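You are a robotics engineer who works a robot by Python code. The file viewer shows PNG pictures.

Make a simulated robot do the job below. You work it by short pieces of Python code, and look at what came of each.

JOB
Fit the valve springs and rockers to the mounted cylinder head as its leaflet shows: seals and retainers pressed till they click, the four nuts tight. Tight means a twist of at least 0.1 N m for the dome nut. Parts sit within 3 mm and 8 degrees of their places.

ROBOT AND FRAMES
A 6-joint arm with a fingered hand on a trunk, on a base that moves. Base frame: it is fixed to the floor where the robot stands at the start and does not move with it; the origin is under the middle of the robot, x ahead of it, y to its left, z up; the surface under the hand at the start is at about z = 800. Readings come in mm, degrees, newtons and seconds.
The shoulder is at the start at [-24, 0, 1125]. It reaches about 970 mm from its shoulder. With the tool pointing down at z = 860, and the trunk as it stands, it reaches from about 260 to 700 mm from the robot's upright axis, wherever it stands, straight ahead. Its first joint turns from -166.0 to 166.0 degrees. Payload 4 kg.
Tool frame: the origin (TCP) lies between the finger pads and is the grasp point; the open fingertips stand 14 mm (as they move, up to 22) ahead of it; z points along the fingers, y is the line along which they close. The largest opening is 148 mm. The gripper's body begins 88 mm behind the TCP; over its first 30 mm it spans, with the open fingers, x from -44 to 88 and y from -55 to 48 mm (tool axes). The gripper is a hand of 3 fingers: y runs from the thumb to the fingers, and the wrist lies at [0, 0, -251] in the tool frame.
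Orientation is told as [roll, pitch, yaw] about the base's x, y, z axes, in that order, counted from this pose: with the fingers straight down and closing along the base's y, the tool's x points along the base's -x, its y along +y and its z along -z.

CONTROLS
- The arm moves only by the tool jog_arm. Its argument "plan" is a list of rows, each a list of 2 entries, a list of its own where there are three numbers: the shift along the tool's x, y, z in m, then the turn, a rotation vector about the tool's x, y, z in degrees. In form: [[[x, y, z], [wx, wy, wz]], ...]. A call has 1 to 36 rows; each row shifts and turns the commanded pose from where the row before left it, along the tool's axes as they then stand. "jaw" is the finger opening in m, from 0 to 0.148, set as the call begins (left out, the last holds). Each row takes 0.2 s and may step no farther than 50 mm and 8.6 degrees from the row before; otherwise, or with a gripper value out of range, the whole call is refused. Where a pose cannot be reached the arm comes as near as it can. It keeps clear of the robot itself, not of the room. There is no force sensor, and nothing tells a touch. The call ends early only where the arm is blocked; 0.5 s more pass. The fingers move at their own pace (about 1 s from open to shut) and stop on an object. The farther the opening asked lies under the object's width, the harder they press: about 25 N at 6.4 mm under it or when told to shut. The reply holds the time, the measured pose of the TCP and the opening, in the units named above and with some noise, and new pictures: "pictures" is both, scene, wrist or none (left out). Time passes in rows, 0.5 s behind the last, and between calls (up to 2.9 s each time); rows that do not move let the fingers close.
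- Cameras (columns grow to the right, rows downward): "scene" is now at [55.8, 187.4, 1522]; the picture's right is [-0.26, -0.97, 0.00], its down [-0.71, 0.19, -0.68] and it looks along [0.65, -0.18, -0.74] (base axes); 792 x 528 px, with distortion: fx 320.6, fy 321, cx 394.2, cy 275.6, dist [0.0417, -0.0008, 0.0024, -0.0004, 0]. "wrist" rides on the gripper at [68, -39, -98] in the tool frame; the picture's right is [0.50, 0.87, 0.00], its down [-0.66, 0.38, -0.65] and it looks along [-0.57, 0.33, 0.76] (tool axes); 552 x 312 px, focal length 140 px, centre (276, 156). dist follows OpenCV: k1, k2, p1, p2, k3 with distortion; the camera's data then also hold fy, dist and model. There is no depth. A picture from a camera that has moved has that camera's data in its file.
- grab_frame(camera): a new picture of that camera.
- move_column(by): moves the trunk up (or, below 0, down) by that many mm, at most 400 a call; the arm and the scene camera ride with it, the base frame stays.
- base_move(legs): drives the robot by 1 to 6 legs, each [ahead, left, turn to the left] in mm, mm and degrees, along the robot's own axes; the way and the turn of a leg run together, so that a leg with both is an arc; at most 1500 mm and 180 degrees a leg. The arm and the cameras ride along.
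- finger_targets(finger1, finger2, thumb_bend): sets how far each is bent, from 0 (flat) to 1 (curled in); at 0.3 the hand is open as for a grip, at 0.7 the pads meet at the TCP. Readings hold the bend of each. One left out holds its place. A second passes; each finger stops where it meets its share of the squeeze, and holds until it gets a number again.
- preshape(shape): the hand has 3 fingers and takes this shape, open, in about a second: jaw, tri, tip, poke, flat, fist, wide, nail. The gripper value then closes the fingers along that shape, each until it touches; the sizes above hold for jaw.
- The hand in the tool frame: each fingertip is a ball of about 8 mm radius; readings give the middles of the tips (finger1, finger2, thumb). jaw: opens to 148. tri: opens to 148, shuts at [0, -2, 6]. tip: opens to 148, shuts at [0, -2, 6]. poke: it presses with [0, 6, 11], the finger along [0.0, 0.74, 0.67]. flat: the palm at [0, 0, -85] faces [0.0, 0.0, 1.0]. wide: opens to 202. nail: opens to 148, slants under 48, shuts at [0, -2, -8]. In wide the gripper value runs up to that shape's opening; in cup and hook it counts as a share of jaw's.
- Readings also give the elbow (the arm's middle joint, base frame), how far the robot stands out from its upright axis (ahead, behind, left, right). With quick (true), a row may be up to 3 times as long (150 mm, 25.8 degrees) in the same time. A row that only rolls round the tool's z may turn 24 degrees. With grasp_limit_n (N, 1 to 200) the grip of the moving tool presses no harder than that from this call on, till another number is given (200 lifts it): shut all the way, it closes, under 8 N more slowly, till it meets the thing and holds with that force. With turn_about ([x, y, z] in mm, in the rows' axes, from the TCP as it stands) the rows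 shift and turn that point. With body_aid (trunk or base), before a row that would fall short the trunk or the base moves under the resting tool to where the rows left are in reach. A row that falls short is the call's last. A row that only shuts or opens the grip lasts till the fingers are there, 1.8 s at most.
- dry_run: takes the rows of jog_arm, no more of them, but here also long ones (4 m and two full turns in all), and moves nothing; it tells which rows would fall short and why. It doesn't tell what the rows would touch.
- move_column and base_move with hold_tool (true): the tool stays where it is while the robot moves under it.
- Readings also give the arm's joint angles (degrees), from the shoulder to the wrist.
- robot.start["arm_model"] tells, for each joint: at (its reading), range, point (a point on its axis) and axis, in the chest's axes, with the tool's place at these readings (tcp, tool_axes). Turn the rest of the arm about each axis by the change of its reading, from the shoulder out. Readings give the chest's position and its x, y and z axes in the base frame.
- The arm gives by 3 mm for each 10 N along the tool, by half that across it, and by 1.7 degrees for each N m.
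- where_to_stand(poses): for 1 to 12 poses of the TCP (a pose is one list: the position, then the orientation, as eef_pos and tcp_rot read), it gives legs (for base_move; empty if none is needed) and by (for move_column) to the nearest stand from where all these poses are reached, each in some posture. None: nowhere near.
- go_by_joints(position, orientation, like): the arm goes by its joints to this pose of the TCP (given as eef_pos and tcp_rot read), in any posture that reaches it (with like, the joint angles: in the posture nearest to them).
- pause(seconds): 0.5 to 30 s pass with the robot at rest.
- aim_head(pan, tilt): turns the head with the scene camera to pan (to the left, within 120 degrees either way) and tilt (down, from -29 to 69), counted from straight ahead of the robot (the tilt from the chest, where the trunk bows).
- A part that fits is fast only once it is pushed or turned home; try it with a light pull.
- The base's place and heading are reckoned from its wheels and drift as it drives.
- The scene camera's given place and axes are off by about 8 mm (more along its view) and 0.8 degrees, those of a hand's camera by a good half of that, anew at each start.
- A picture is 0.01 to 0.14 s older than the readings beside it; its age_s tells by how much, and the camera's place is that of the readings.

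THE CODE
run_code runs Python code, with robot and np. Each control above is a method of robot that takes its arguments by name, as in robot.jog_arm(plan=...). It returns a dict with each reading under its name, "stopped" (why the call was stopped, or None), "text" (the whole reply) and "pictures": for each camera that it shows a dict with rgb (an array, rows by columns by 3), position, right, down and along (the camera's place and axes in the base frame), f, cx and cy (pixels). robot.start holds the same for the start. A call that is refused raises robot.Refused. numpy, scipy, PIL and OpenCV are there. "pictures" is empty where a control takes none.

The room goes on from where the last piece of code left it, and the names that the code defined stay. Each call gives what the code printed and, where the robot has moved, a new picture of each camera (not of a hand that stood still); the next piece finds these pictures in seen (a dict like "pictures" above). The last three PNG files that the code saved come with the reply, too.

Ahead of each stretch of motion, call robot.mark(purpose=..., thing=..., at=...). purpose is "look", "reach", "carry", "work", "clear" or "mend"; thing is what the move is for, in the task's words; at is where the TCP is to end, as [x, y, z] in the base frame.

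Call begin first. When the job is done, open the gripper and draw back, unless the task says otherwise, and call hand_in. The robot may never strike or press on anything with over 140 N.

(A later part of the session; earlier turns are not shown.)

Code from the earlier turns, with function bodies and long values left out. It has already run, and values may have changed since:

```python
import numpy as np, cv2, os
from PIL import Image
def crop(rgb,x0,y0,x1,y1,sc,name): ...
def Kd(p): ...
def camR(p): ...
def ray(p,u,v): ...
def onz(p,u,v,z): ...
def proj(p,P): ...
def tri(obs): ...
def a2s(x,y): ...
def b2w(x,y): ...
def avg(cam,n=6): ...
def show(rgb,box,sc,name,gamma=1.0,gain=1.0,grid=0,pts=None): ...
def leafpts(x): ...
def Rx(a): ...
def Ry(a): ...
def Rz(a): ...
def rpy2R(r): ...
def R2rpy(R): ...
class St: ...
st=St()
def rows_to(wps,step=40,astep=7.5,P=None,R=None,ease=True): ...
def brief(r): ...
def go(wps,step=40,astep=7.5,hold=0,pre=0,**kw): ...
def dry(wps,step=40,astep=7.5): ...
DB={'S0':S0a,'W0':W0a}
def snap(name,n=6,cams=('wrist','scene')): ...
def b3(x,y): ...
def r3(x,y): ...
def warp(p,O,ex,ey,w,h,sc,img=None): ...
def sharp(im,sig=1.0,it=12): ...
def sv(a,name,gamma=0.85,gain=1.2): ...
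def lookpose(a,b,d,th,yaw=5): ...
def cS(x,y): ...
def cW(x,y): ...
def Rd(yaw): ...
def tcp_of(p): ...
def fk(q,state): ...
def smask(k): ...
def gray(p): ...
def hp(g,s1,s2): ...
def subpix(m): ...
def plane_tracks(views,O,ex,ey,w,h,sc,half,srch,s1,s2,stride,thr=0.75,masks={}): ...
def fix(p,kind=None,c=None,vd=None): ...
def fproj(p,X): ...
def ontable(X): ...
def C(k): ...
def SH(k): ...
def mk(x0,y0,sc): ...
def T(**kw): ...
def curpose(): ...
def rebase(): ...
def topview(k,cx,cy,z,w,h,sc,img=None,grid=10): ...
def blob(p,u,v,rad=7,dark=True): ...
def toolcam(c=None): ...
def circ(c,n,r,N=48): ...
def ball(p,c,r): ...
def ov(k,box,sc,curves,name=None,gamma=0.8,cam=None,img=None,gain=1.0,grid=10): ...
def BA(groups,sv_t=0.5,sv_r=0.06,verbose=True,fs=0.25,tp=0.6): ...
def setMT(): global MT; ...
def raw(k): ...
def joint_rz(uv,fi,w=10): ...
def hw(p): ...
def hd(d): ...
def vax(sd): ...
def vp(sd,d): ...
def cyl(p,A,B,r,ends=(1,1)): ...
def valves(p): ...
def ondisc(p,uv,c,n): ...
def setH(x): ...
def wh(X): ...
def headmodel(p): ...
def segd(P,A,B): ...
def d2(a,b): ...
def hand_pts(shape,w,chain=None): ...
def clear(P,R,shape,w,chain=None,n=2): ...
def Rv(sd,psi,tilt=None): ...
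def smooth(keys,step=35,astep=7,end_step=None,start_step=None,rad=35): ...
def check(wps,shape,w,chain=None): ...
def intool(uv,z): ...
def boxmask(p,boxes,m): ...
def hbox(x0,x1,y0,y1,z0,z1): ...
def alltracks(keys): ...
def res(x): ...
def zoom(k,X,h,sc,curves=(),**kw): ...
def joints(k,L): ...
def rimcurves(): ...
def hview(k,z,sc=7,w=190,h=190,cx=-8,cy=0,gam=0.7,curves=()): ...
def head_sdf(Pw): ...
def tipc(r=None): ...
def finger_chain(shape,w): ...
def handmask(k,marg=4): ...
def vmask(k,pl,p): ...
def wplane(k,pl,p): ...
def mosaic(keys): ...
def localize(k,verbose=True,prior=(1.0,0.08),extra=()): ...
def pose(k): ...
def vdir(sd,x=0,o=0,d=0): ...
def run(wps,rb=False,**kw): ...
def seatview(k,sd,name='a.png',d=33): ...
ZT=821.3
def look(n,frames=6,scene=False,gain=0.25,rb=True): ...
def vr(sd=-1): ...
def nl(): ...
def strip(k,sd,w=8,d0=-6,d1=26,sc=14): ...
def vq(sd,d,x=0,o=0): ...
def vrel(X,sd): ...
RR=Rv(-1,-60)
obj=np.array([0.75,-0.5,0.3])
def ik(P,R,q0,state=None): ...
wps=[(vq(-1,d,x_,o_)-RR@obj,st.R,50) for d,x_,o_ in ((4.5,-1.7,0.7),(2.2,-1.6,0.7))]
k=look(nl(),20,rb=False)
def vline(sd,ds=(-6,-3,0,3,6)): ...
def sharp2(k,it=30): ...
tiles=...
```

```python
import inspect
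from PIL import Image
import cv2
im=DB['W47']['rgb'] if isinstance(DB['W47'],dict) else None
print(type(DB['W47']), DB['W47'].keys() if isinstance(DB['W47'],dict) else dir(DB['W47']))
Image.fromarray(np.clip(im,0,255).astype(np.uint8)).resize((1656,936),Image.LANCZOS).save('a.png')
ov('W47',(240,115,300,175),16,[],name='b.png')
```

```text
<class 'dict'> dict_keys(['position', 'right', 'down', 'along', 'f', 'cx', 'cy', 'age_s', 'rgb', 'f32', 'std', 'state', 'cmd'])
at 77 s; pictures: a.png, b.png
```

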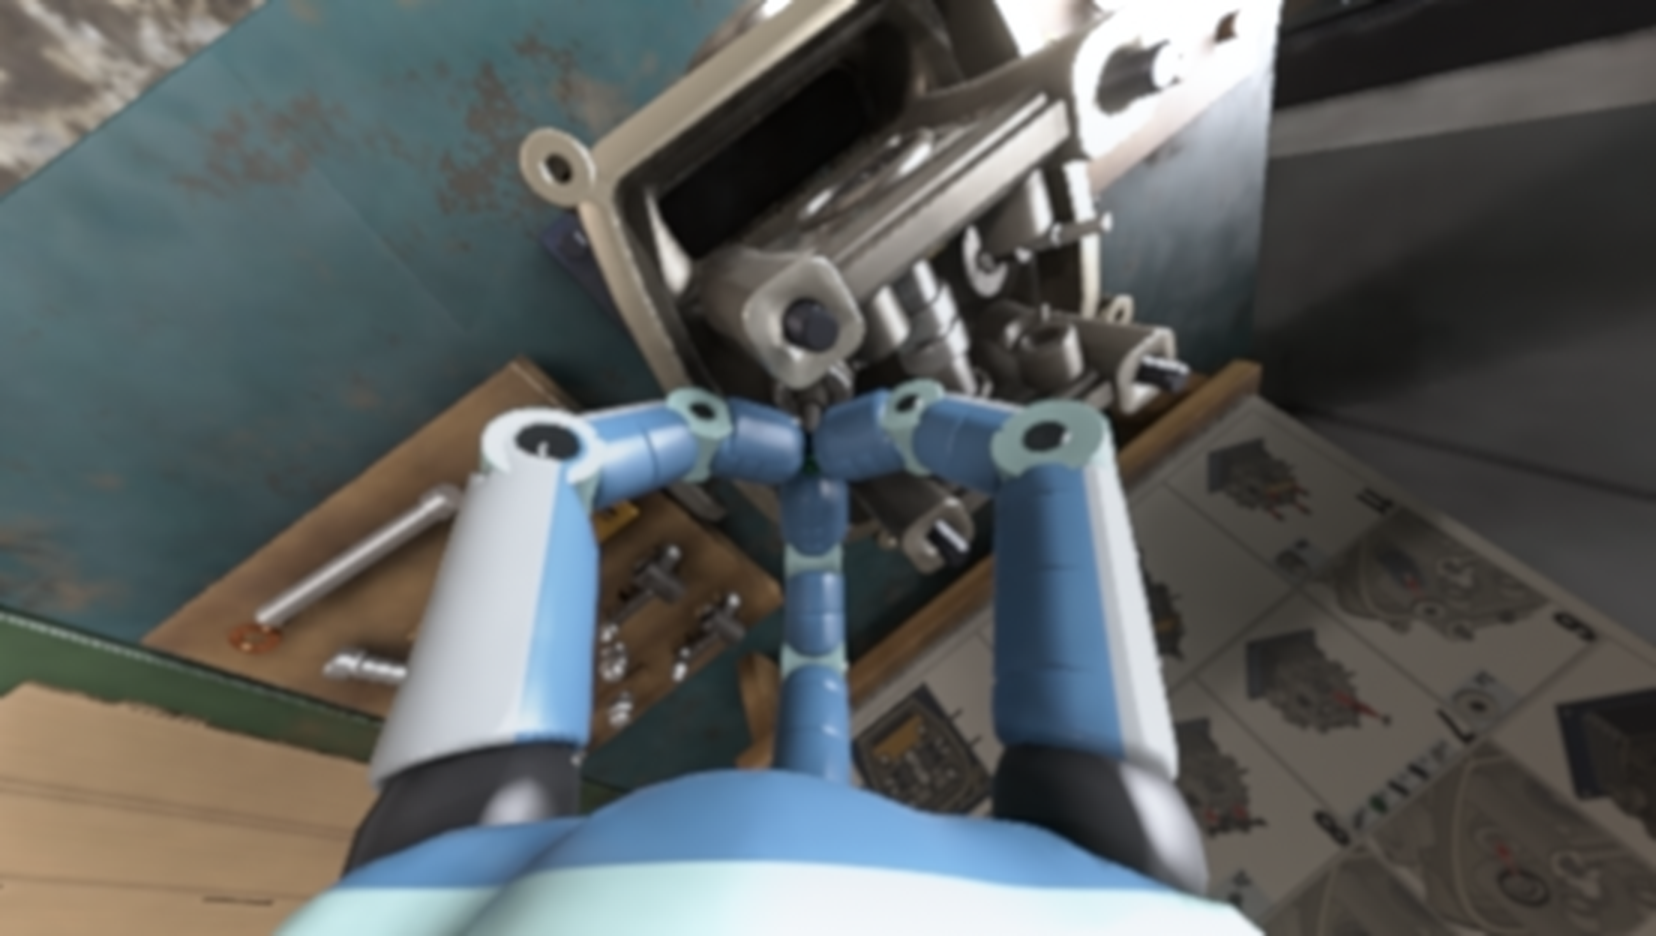

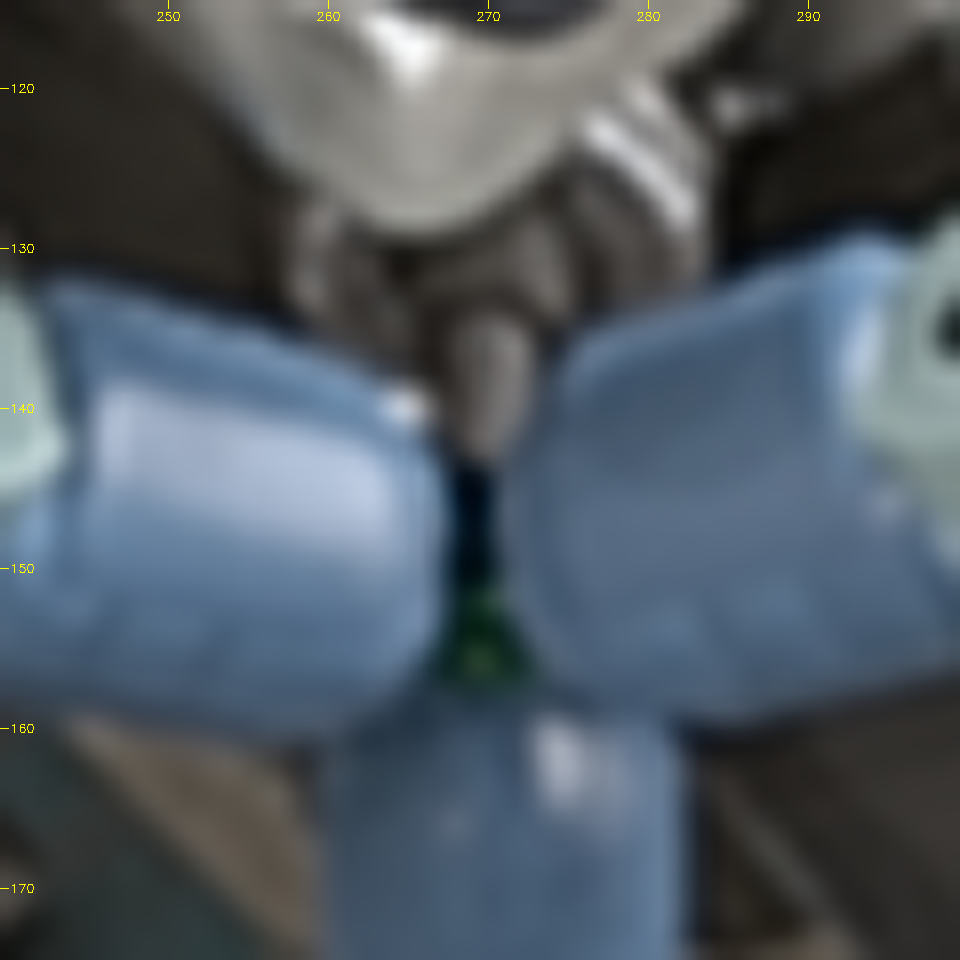

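```python
for i in range(40,48):
    k='W%d'%i; P,R=pose(k); Pc,Rc=DB[k]['cmd']; s=DB[k]['state']
    print(k,'true',vrel(P+R@obj,-1),'cmd',vrel(Pc+Rc@obj,-1),'axis',np.degrees(R.T@(-vax(-1)))[:2],'tips',tipc(s),s['fingertips'],s['bend'])
Image.fromarray(np.hstack([ov('W%d'%i,(257,130,283,165),14,[],gamma=0.6) for i in range(43,48)])).save('a.png')
```

```text
W40 true [  20.48 -207.06  241.82] cmd [  19.66 -207.5   241.78] axis [10.95 21.42] tips (array([ 1.45, -1.15, -8.93]), np.float64(11.610380759636735)) [[10.6, 6.0, -9.0], [-8.4, 5.0, -8.8], [0.3, -12.7, -9.0]] [0.73, 0.74, 0.61]
W41 true [  20.39 -234.2   183.15] cmd [  19.66 -233.51  185.5 ] axis [11.05 21.49] tips (array([ 1.29,  0.16, -8.7 ]), np.float64(10.83035822144668)) [[10.6, 5.7, -8.2], [-8.4, 5.0, -8.8], [0.1, -10.6, -9.1]] [0.73, 0.74, 0.61]
W42 true [-0.42 -0.25 -4.32] cmd [-0.65  0.67 -9.2 ] axis [0.05 0.11] tips (array([ 0.59, -1.25, -8.7 ]), np.float64(10.947330562925623)) [[9.9, 4.5, -9.2], [-8.4, 5.0, -8.8], [0.6, -12.2, -8.1]] [0.73, 0.74, 0.61]
W43 true [-1.46  0.98  1.11] cmd [-0. -0.  3.] axis [0.05 0.1 ] tips (array([ 0.59, -1.25, -8.7 ]), np.float64(10.947330562925623)) [[9.9, 4.5, -9.2], [-8.4, 5.0, -8.8], [0.6, -12.2, -8.1]] [0.73, 0.74, 0.61]
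W44 true [0.11 0.42 2.44] cmd [ 0.2 -0.1  2.8] axis [0.08 0.1 ] tips (array([-0.31,  0.24, -8.7 ]), np.float64(11.066100064527637)) [[9.9, 4.5, -9.2], [-10.3, 5.0, -8.8], [0.5, -10.8, -8.1]] [0.73, 0.73, 0.61]
W45 true [ 0.21 -0.1   5.49] cmd [-0.  -0.1 11.5] axis [0.14 0.03] tips (array([ 0.35,  0.11, -9.6 ]), np.float64(11.716985943539418)) [[10.9, 5.2, -10.4], [-10.3, 5.0, -8.8], [-0.1, -11.6, -9.6]] [0.74, 0.74, 0.61]
W46 true [-0.56 -0.45  5.42] cmd [-1.8  0.7  7.5] axis [0.12 0.05] tips (array([ 0.32, -0.04, -9.2 ]), np.float64(11.676775977265162)) [[10.7, 5.3, -10.2], [-10.4, 4.6, -8.7], [-0.3, -11.7, -8.7]] [0.74, 0.73, 0.61]
W47 true [-1.17 -0.51  3.63] cmd [-1.6  0.7  2.2] axis [0.03 0.12] tips (array([-0.03, -0.09, -9.  ]), np.float64(11.110096068552986)) [[10.3, 4.0, -9.8], [-8.9, 6.6, -8.2], [0.0, -11.2, -9.0]] [0.73, 0.73, 0.61]
at 77 s; pictures: a.png
```

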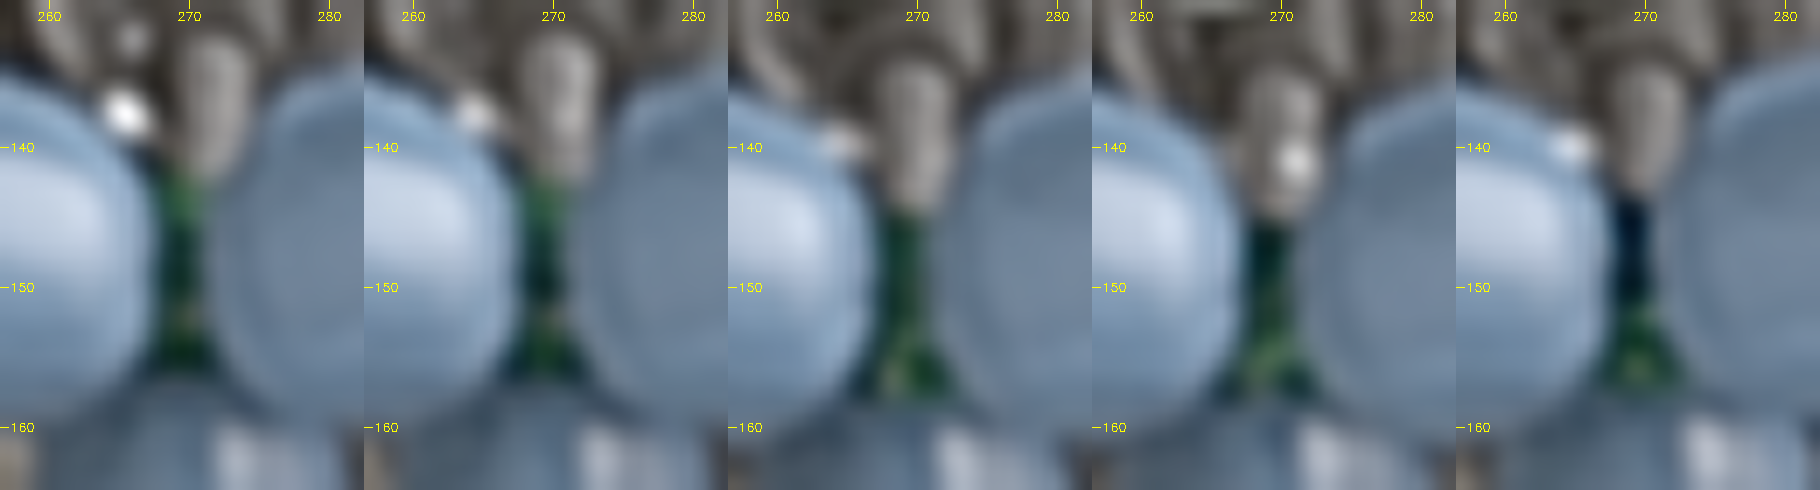

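```python
def at(sd,d,x=0,o=0,R=None,ob=None):
    R=RR if R is None else R; ob=obj if ob is None else ob
    return (vq(sd,d,x,o)-R@np.array(ob,float),R,50)
robot.mark(purpose='work',thing='valve stem seal',at=list(map(float,at(-1,7)[0])))
wps=[at(-1,5,-1.6,0.9),at(-1,6.8,-1.6,1.0)]
a0=np.arctan2(0.9,-0.8)
for i in range(1,21):
    a=a0+i*2*np.pi/10; r_=1.3+1.2*i/20
    wps.append(at(-1,6.8,-0.8+r_*np.cos(a),0.1+r_*np.sin(a)))
wps.append(at(-1,7.5,-0.8,0.1))
r=run(wps)
k=look(nl(),8,rb=False); vr()
Image.fromarray(np.hstack([ov(q,(250,125,290,170),16,[],gamma=0.6) for q in ('W47',k)])).save('a.png')
```

```text
t 81.8 pos [496.4, -122.9, 944.8] rot [12.8, 21.1, -52.7] w 7.5 stop None | err [ 0.4  -1.33 -0.91] aerr [-0.28  0.03  0.09] | q [23.6, 37.3, 0.0, 85.9, 27.3, 65.0, -73.5]
  tips [[10.9, 4.3, -7.5], [-9.6, 3.6, -8.1], [-0.3, -11.8, -8.9]] [0.73, 0.74, 0.61]
  loc W48 [-0.46 -0.32 -0.35  0.07 -0.05 -0.02] n {'rim': 1, 'table': 59, 'leaf': 44} med 0.14 sd [0.16 0.17 0.15]
  true [ 495.66 -121.29  945.24] true-cmd [-0.34  0.29 -0.46] [-0.15 -0.    0.  ]
  valve-rel: true [-1.11  0.01  8.05] cmd [-0.8  0.1  7.5] tipcentre [ 0.81 -0.62 -8.17] r 11.2
at 82 s; pictures: scene, wrist, a.png
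```

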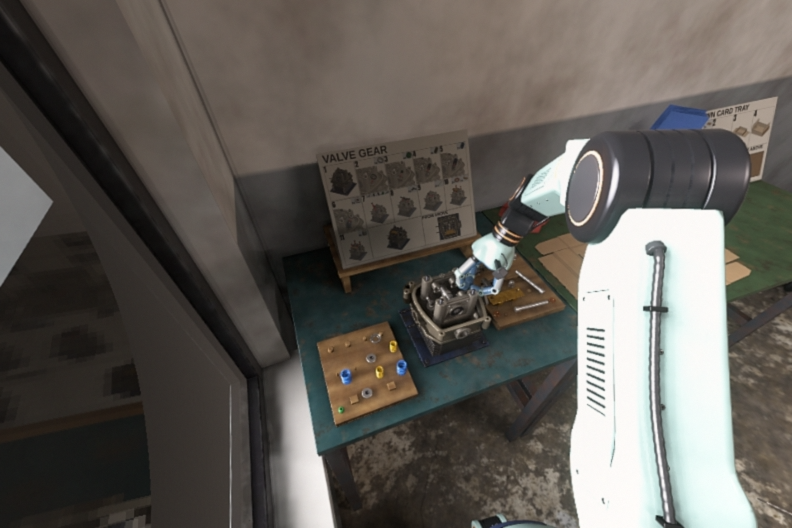

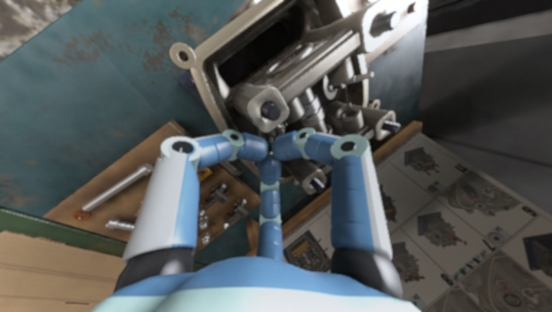

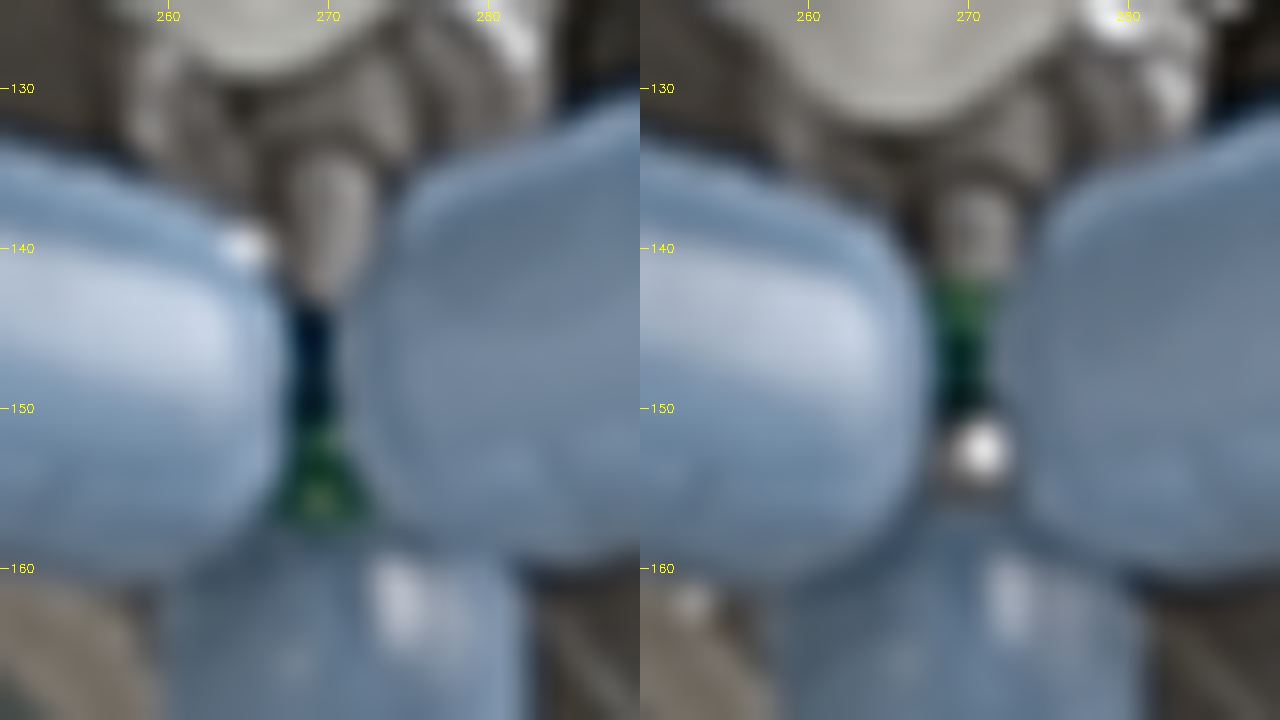

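```python
for d in (20,24,28,30):
    w=at(-1,d,-0.6,0.1); print(d,clear(w[0],w[1],'nail',6,n=3))
robot.mark(purpose='work',thing='valve stem seal',at=list(map(float,at(-1,27)[0])))
wps=[at(-1,d,-0.5,0.1) for d in (11,15,19,22,24,26,28,30,32)]
r=run(wps)
k=look(nl(),8,rb=False); vr()
Image.fromarray(np.hstack([ov(k,(245,120,295,175),16,cu,gamma=0.6) for cu in ([],headmodel(C(k)))])).save('a.png')
```

```text
20 [(1.9, 'cradle', 'f0l2'), (6.0, 'boss', 'f0l1'), (6.3, 'rim', 'f2l1')]
24 [(1.5, 'cradle', 'f0l2'), (2.9, 'rim', 'f2l1'), (5.9, 'boss', 'f0l1')]
28 [(-0.1, 'rim', 'f2l1'), (1.0, 'cradle', 'f0l1'), (4.4, 'tower', 'f2l2')]
30 [(-1.4, 'rim', 'f2l1'), (0.8, 'cradle', 'f0l1'), (3.7, 'tower', 'f2l2')]
t 83.8 pos [496.3, -114.6, 927.1] rot [12.8, 21.0, -52.7] w 8.5 stop None | err [ 0.87 -3.29  3.63] aerr [-0.36 -0.03  0.09] | q [22.6, 38.5, 0.0, 87.1, 27.9, 62.5, -73.9]
  tips [[11.3, 4.2, -8.8], [-8.9, 4.4, -8.8], [-0.3, -11.8, -8.9]] [0.73, 0.74, 0.61]
  loc W49 [ 1.17  0.99 -0.06  0.08 -0.03  0.06] n {'rim': 1, 'table': 26, 'leaf': 39} med 0.13 sd [0.16 0.17 0.16]
  true [ 495.75 -113.03  927.51] true-cmd [ 0.32 -1.72  4.04] [-0.28 -0.09  0.  ]
  valve-rel: true [-0.32 -0.01 27.6 ] cmd [-0.5  0.1 32. ] tipcentre [ 1.15 -0.65 -8.83] r 11.2
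at 84 s; pictures: scene, wrist, a.png
```

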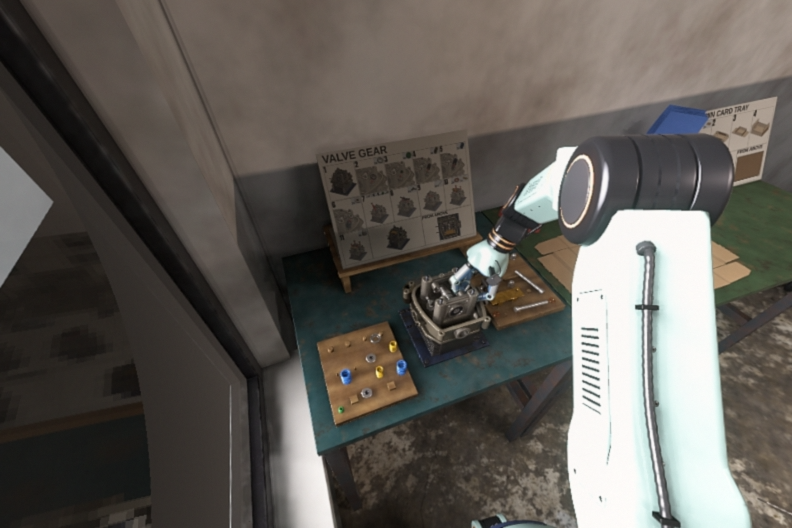

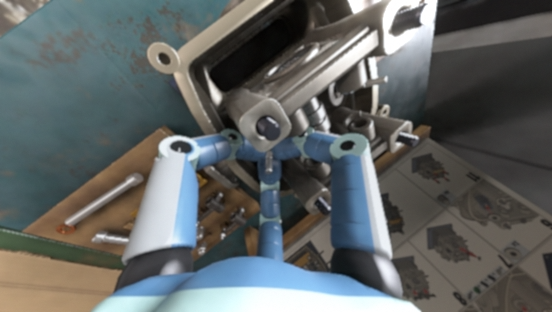

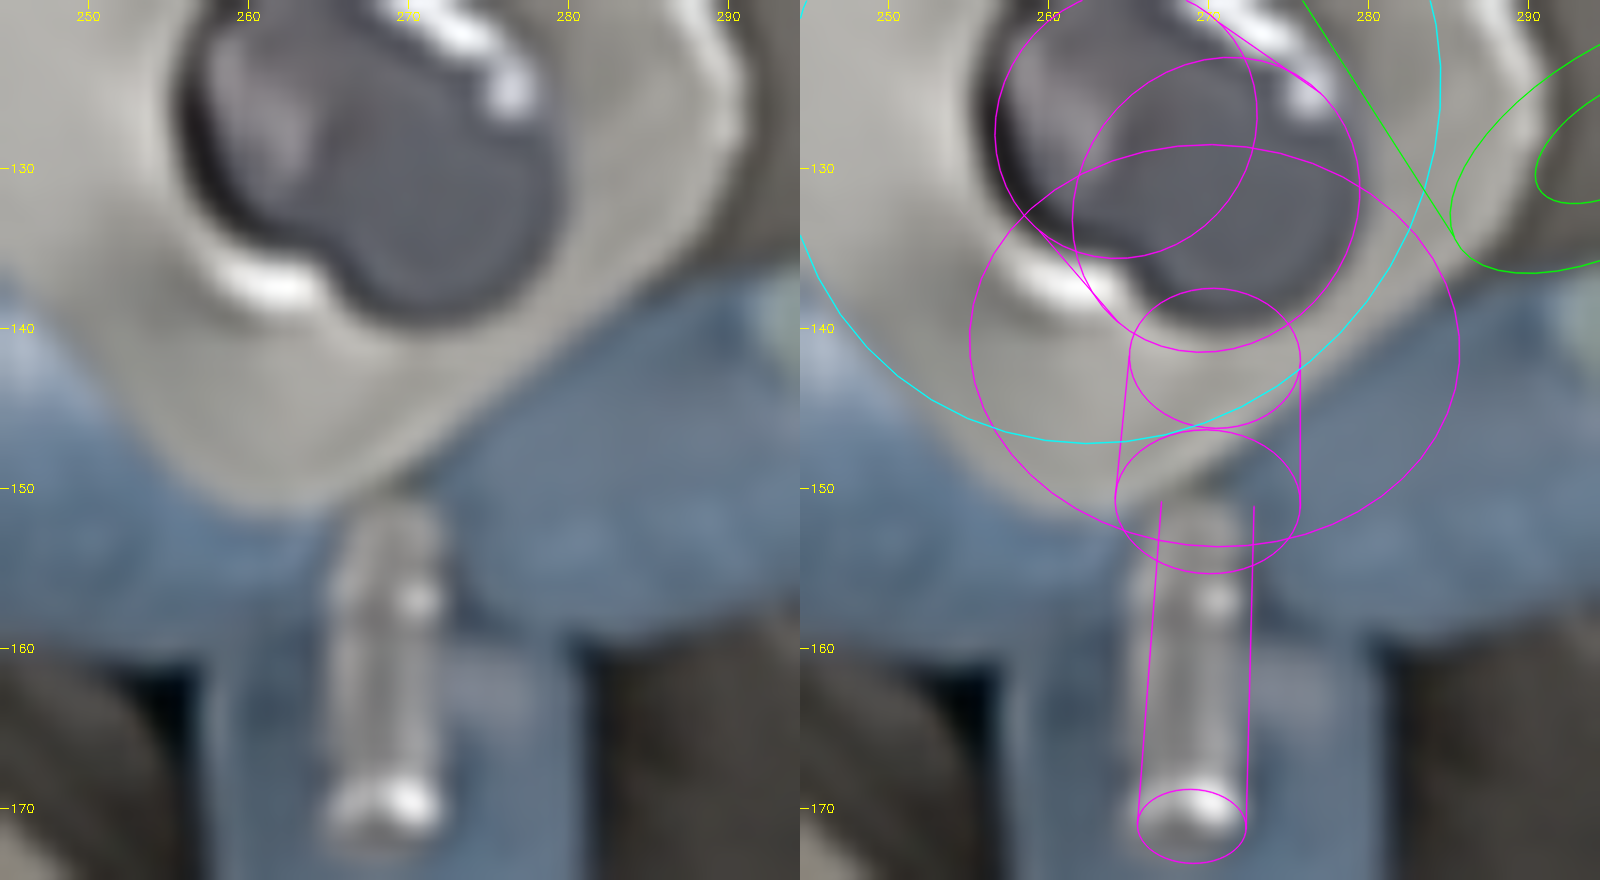

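```python
wps=[at(-1,d,-0.4,0.1) for d in (32,33.5,35,36.5,37)]
r=run(wps,jaw=0.0,grasp_limit_n=15)
k=look(nl(),8,rb=False); vr()
Image.fromarray(np.hstack([ov(q,(225,110,315,200),9,[],gamma=0.7) for q in ('W49',k)])).save('a.png')
```

```text
t 85.1 pos [496.1, -113.6, 925.8] rot [12.7, 21.1, -52.9] w 8.6 stop None | err [ 0.75 -4.39  6.87] aerr [-0.34  0.11 -0.07] | q [22.5, 38.6, 0.0, 87.0, 27.6, 62.4, -73.6]
  tips [[11.3, 4.2, -8.8], [-8.9, 4.4, -8.8], [-0.3, -11.8, -8.9]] [0.73, 0.74, 0.61]
  loc W50 [-0.13  0.74 -0.66 -0.    0.04 -0.02] n {'rim': 1, 'table': 27, 'leaf': 37} med 0.11 sd [0.16 0.17 0.16]
  true [ 495.59 -112.93  926.82] true-cmd [ 0.23 -3.72  7.89] [-0.51  0.05 -0.02]
  valve-rel: true [-0.48  0.17 28.27] cmd [-0.4  0.1 37. ] tipcentre [ 1.15 -0.65 -8.83] r 11.2
at 85 s; pictures: scene, wrist, a.png
```

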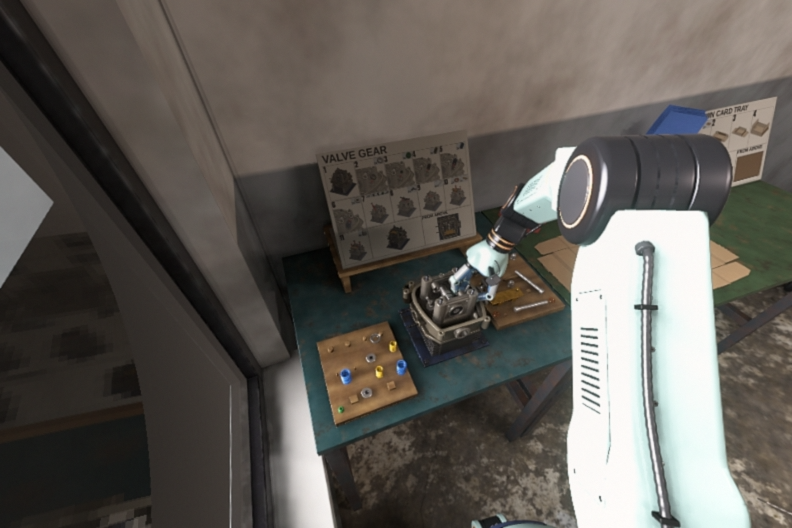

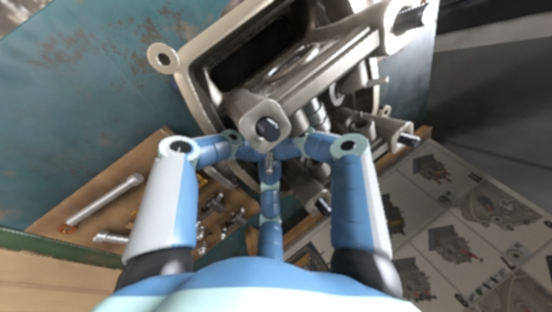

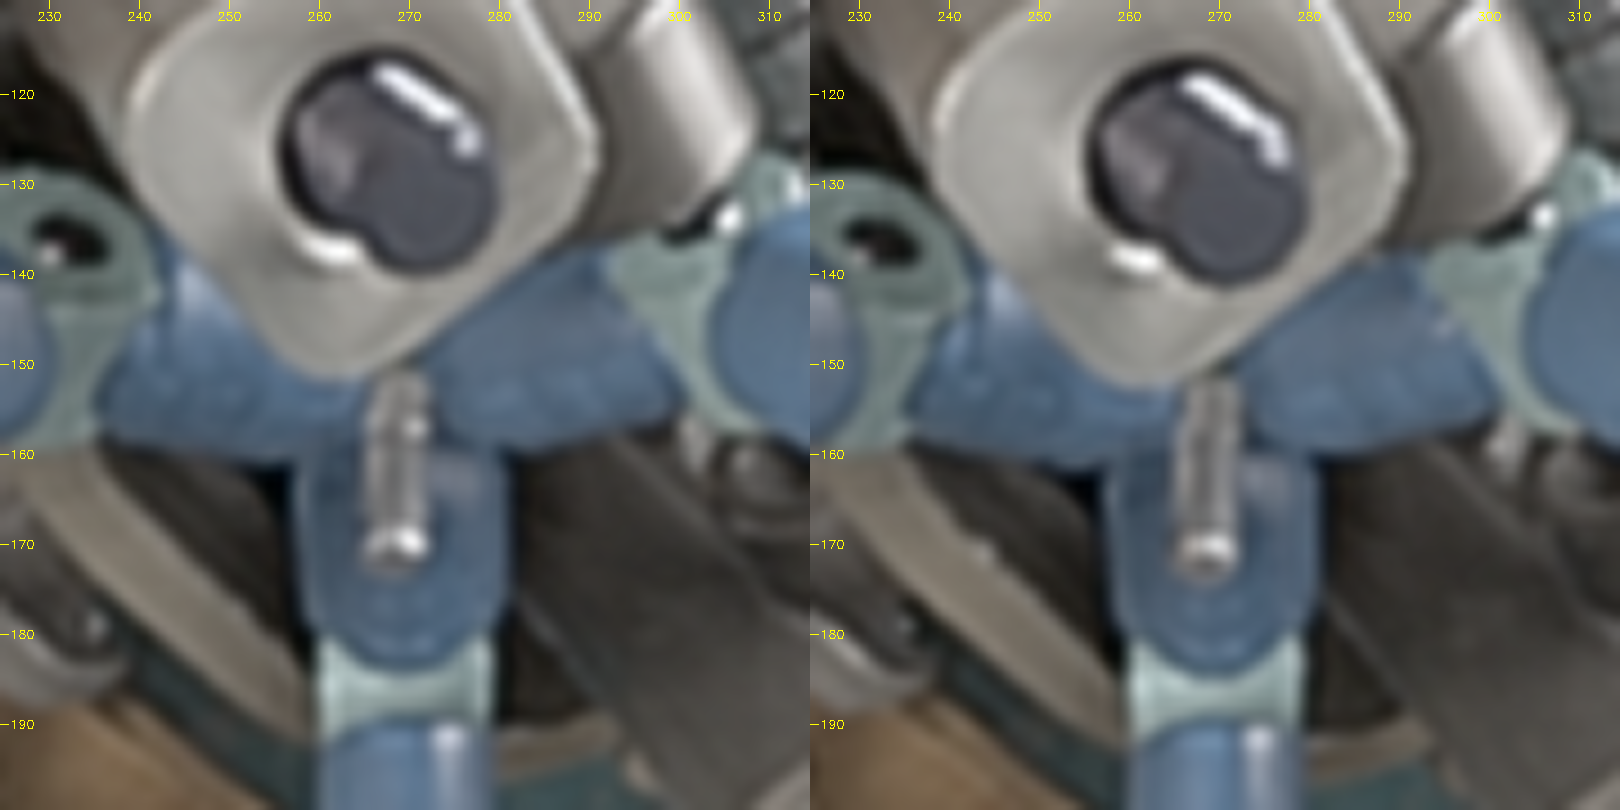

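```python
robot.mark(purpose='work',thing='valve stem seal',at=list(map(float,at(-1,14)[0])))
wps=[at(-1,d,-0.3,0.1) for d in (33,30,28,26,24,22,19,16,13)]
r=run(wps,jaw=0.0,grasp_limit_n=3)
k=look(nl(),8,rb=False); vr()
Image.fromarray(np.hstack([ov(q,(245,120,295,175),16,[],gamma=0.6) for q in ('W48',k)])).save('a.png')
```

```text
t 87.4 pos [497.8, -118.0, 939.2] rot [13.0, 21.4, -52.8] w 6.3 stop None | err [ 1.5   1.23 -1.51] aerr [ 0.07  0.07 -0.08] | q [23.2, 37.7, 0.0, 86.1, 27.6, 64.5, -73.6]
  tips [[7.2, 4.0, -9.9], [-7.6, 3.9, -10.5], [-0.1, -12.0, -7.8]] [0.74, 0.75, 0.61]
  loc W51 [ 0.41 -0.2  -0.29 -0.03 -0.04 -0.04] n {'rim': 1, 'table': 45, 'leaf': 45} med 0.13 sd [0.16 0.17 0.16]
  true [ 496.99 -117.53  940.42] true-cmd [ 0.69  1.71 -0.29] [ 0.04  0.01 -0.  ]
  valve-rel: true [ 0.54 -1.27 13.95] cmd [-0.3  0.1 13. ] tipcentre [-0.16 -2.31 -9.4 ] r 9.7
at 87 s; pictures: scene, wrist, a.png
```

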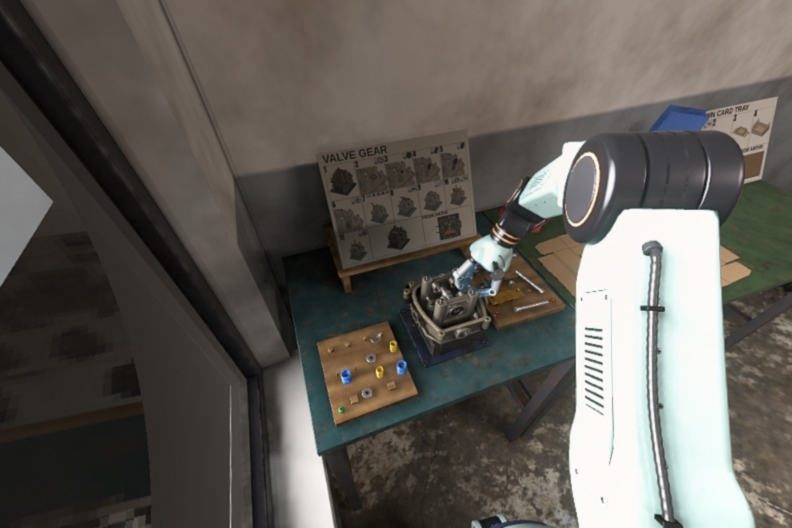

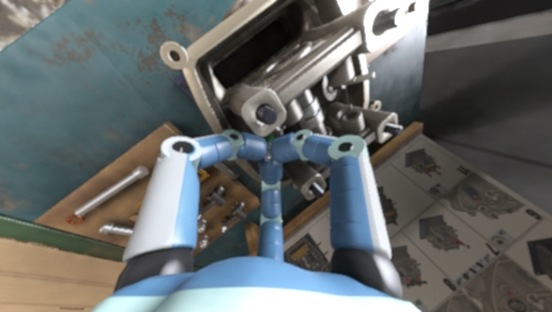

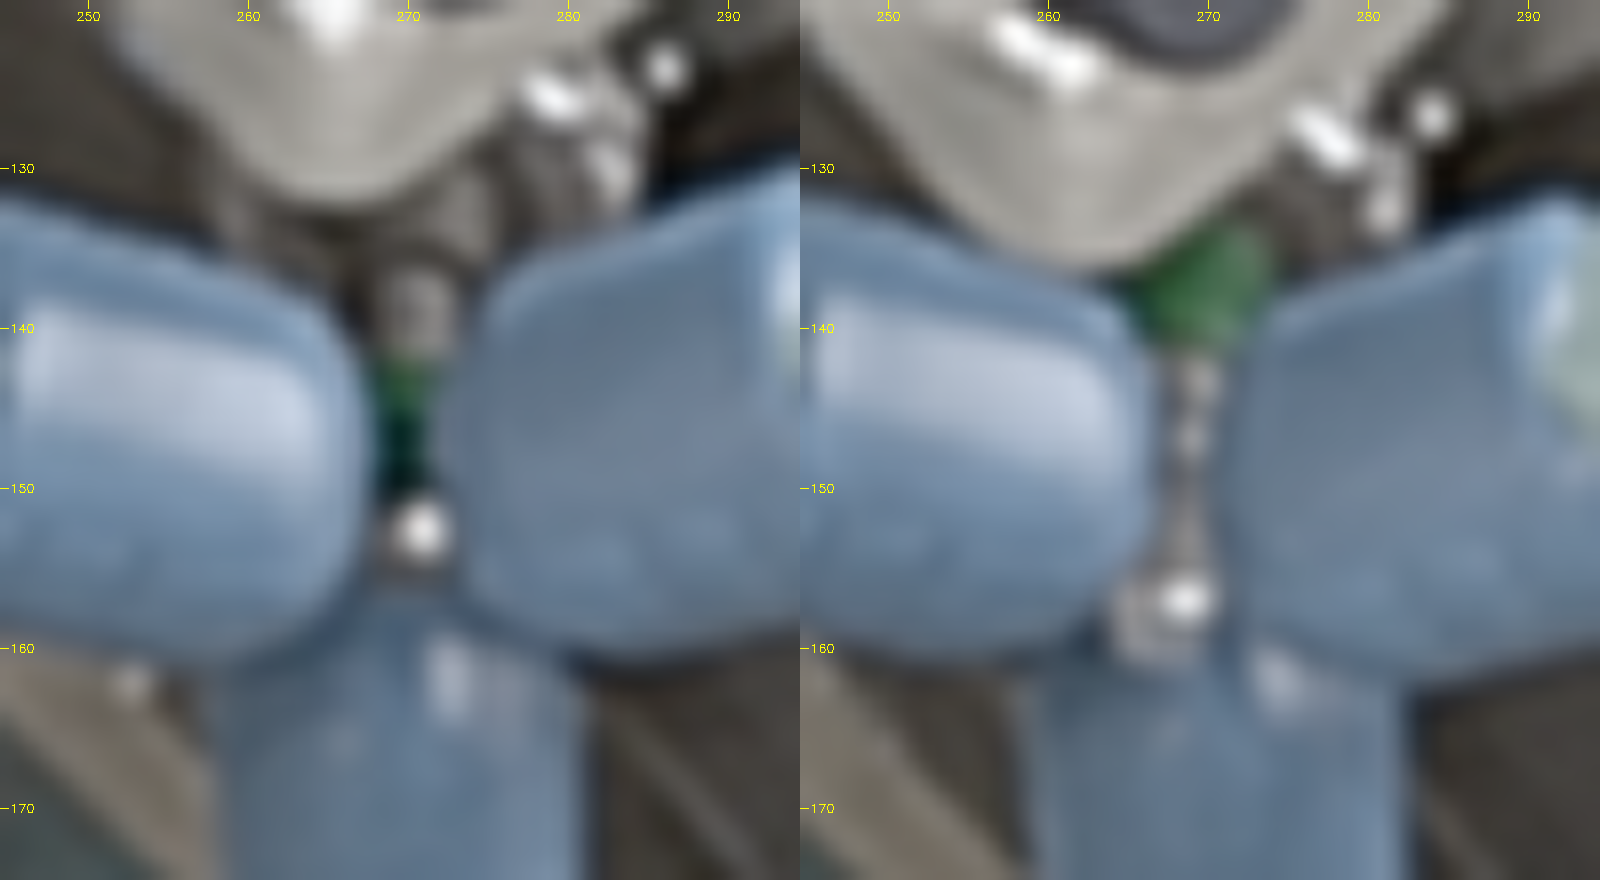

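```python
def sealmodel(sd,db,p):
    a=vax(sd); return [(circ(vq(sd,db),a,6.7),(255,255,0)),(circ(vq(sd,db-4.5),a,6.7),(255,255,0)),(circ(vq(sd,db-7.5),a,4.6),(255,0,0)),(circ(vq(sd,db-7.5),a,2.65),(255,0,255)),(circ(vq(sd,0),a,2.65),(255,0,255))]
Image.fromarray(np.hstack([ov(k,(252,122,287,168),16,cu,gamma=0.6) for cu in ([],sealmodel(-1,28,None),sealmodel(-1,26,None))])).save('a.png')
print([ (kk,DB[kk]['f32'].shape) for kk in DB if kk[0]=='S'])
```

```text
[('S0', (528, 792, 3)), ('S1', (528, 792, 3)), ('S2', (528, 792, 3)), ('S3', (528, 792, 3)), ('S4', (528, 792, 3)), ('S5', (528, 792, 3)), ('S6', (528, 792, 3)), ('SM', (528, 792, 3)), ('S7', (528, 792, 3)), ('S8', (528, 792, 3)), ('S9', (528, 792, 3)), ('S10', (528, 792, 3)), ('S11', (528, 792, 3)), ('S12', (528, 792, 3)), ('S13', (528, 792, 3)), ('S14', (528, 792, 3)), ('S15', (528, 792, 3)), ('S16', (528, 792, 3)), ('S18', (528, 792, 3)), ('S19', (528, 792, 3)), ('S20', (528, 792, 3)), ('S34', (528, 792, 3)), ('S37', (528, 792, 3))]
at 87 s; pictures: a.png
```

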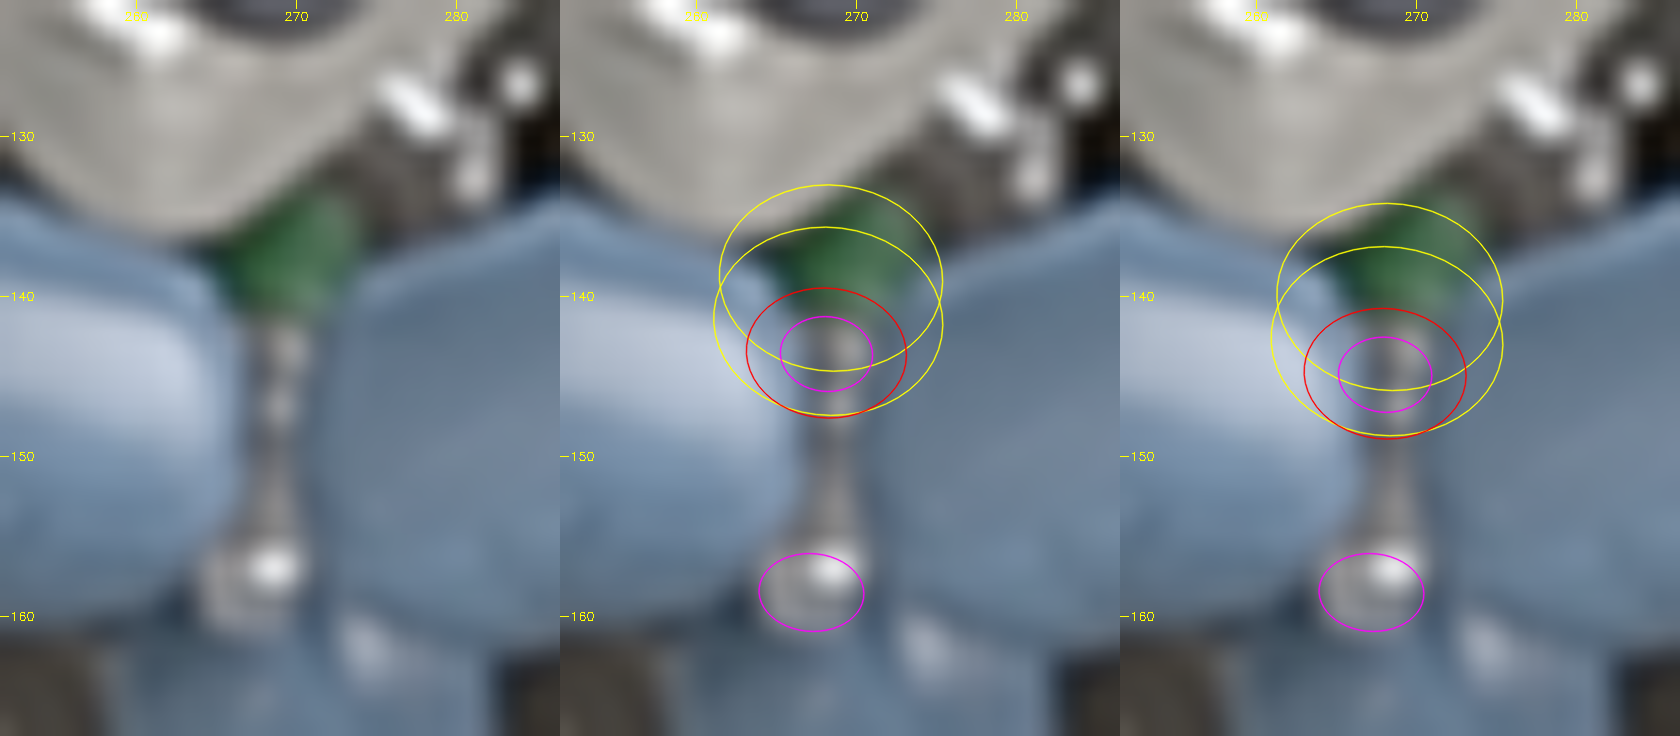

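```python
def bestviews(X,n=8,pre='W',keys=None):
    out=[]
    for kk in (keys or DB):
        if kk[0]!=pre: continue
        p=C(kk); D=np.array(X)-p['position']; z=D@p['along']
        if z<20: continue
        u,v=fproj(p,X)[0]; h,w=DB[kk]['f32'].shape[:2]
        if 12<u<w-12 and 12<v<h-12: out.append((round(z),kk,int(u),int(v)))
    return sorted(out)[:n]
for nm,X in dict(in1=(454.5,79,835),in2=(398,127.5,835),out1=(393.5,76,836),out2=(408,204,836),ret1=(440.8,138.1,826),ret2=(366,165,826)).items(): print(nm,bestviews(X,10))
```

```text
in1 [(80, 'W40', 124, 96), (82, 'W39', 127, 97), (94, 'W32', 144, 92), (94, 'W33', 146, 93), (94, 'W35', 145, 93), (94, 'W36', 146, 93), (95, 'W34', 146, 93), (97, 'W9', 86, 126), (98, 'W10', 87, 127), (101, 'W38', 152, 90)]
in2 [(61, 'W9', 91, 14), (62, 'W10', 92, 17), (82, 'W8', 138, 20), (108, 'W11', 170, 23), (119, 'W7', 183, 22), (188, 'W6', 425, 26), (404, 'W0', 281, 107)]
out1 [(184, 'W6', 389, 22), (384, 'W0', 266, 96)]
out2 [(60, 'W40', 376, 26), (62, 'W39', 372, 28), (68, 'W9', 267, 51), (69, 'W10', 266, 53), (74, 'W32', 354, 33), (74, 'W36', 356, 35), (75, 'W33', 356, 35), (75, 'W34', 355, 35), (75, 'W35', 355, 35), (81, 'W38', 347, 35)]
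ret1 [(83, 'W40', 231, 81), (85, 'W39', 231, 82), (96, 'W9', 171, 105), (97, 'W10', 171, 106), (97, 'W32', 236, 79), (97, 'W35', 236, 81), (97, 'W36', 237, 80), (98, 'W33', 237, 80), (98, 'W34', 237, 80), (104, 'W38', 237, 77)]
ret2 [(404, 'W0', 298, 102)]
at 87 s; pictures: none, as the robot has not moved
```

```python
def springcurves(k,xy,R,h,ri=None):
    p=C(k); A=np.r_[xy,ZT]; B=np.r_[xy,ZT+h]
    cu=list(cyl(p,A,B,R))
    if ri: cu.append((circ(B,[0,0,1],ri),(0,255,255)))
    return cu
rows=[]
for ks in (['W40','W32','W9'],['W11','W7','W6']):
    rows.append(np.hstack([zoom(q,(454.5,79,835),36,8,springcurves(q,(454.5,79),8.5,27.6,6.7),gamma=0.8) for q in ks]))
Image.fromarray(np.vstack(rows)).save('a.png')
Image.fromarray(np.hstack([zoom(q,(454.5,79,835),36,12,[],gamma=0.8) for q in ('W40','W9')])).save('b.png')
print(ZT)
```

```text
821.3
at 87 s; pictures: a.png, b.png
```

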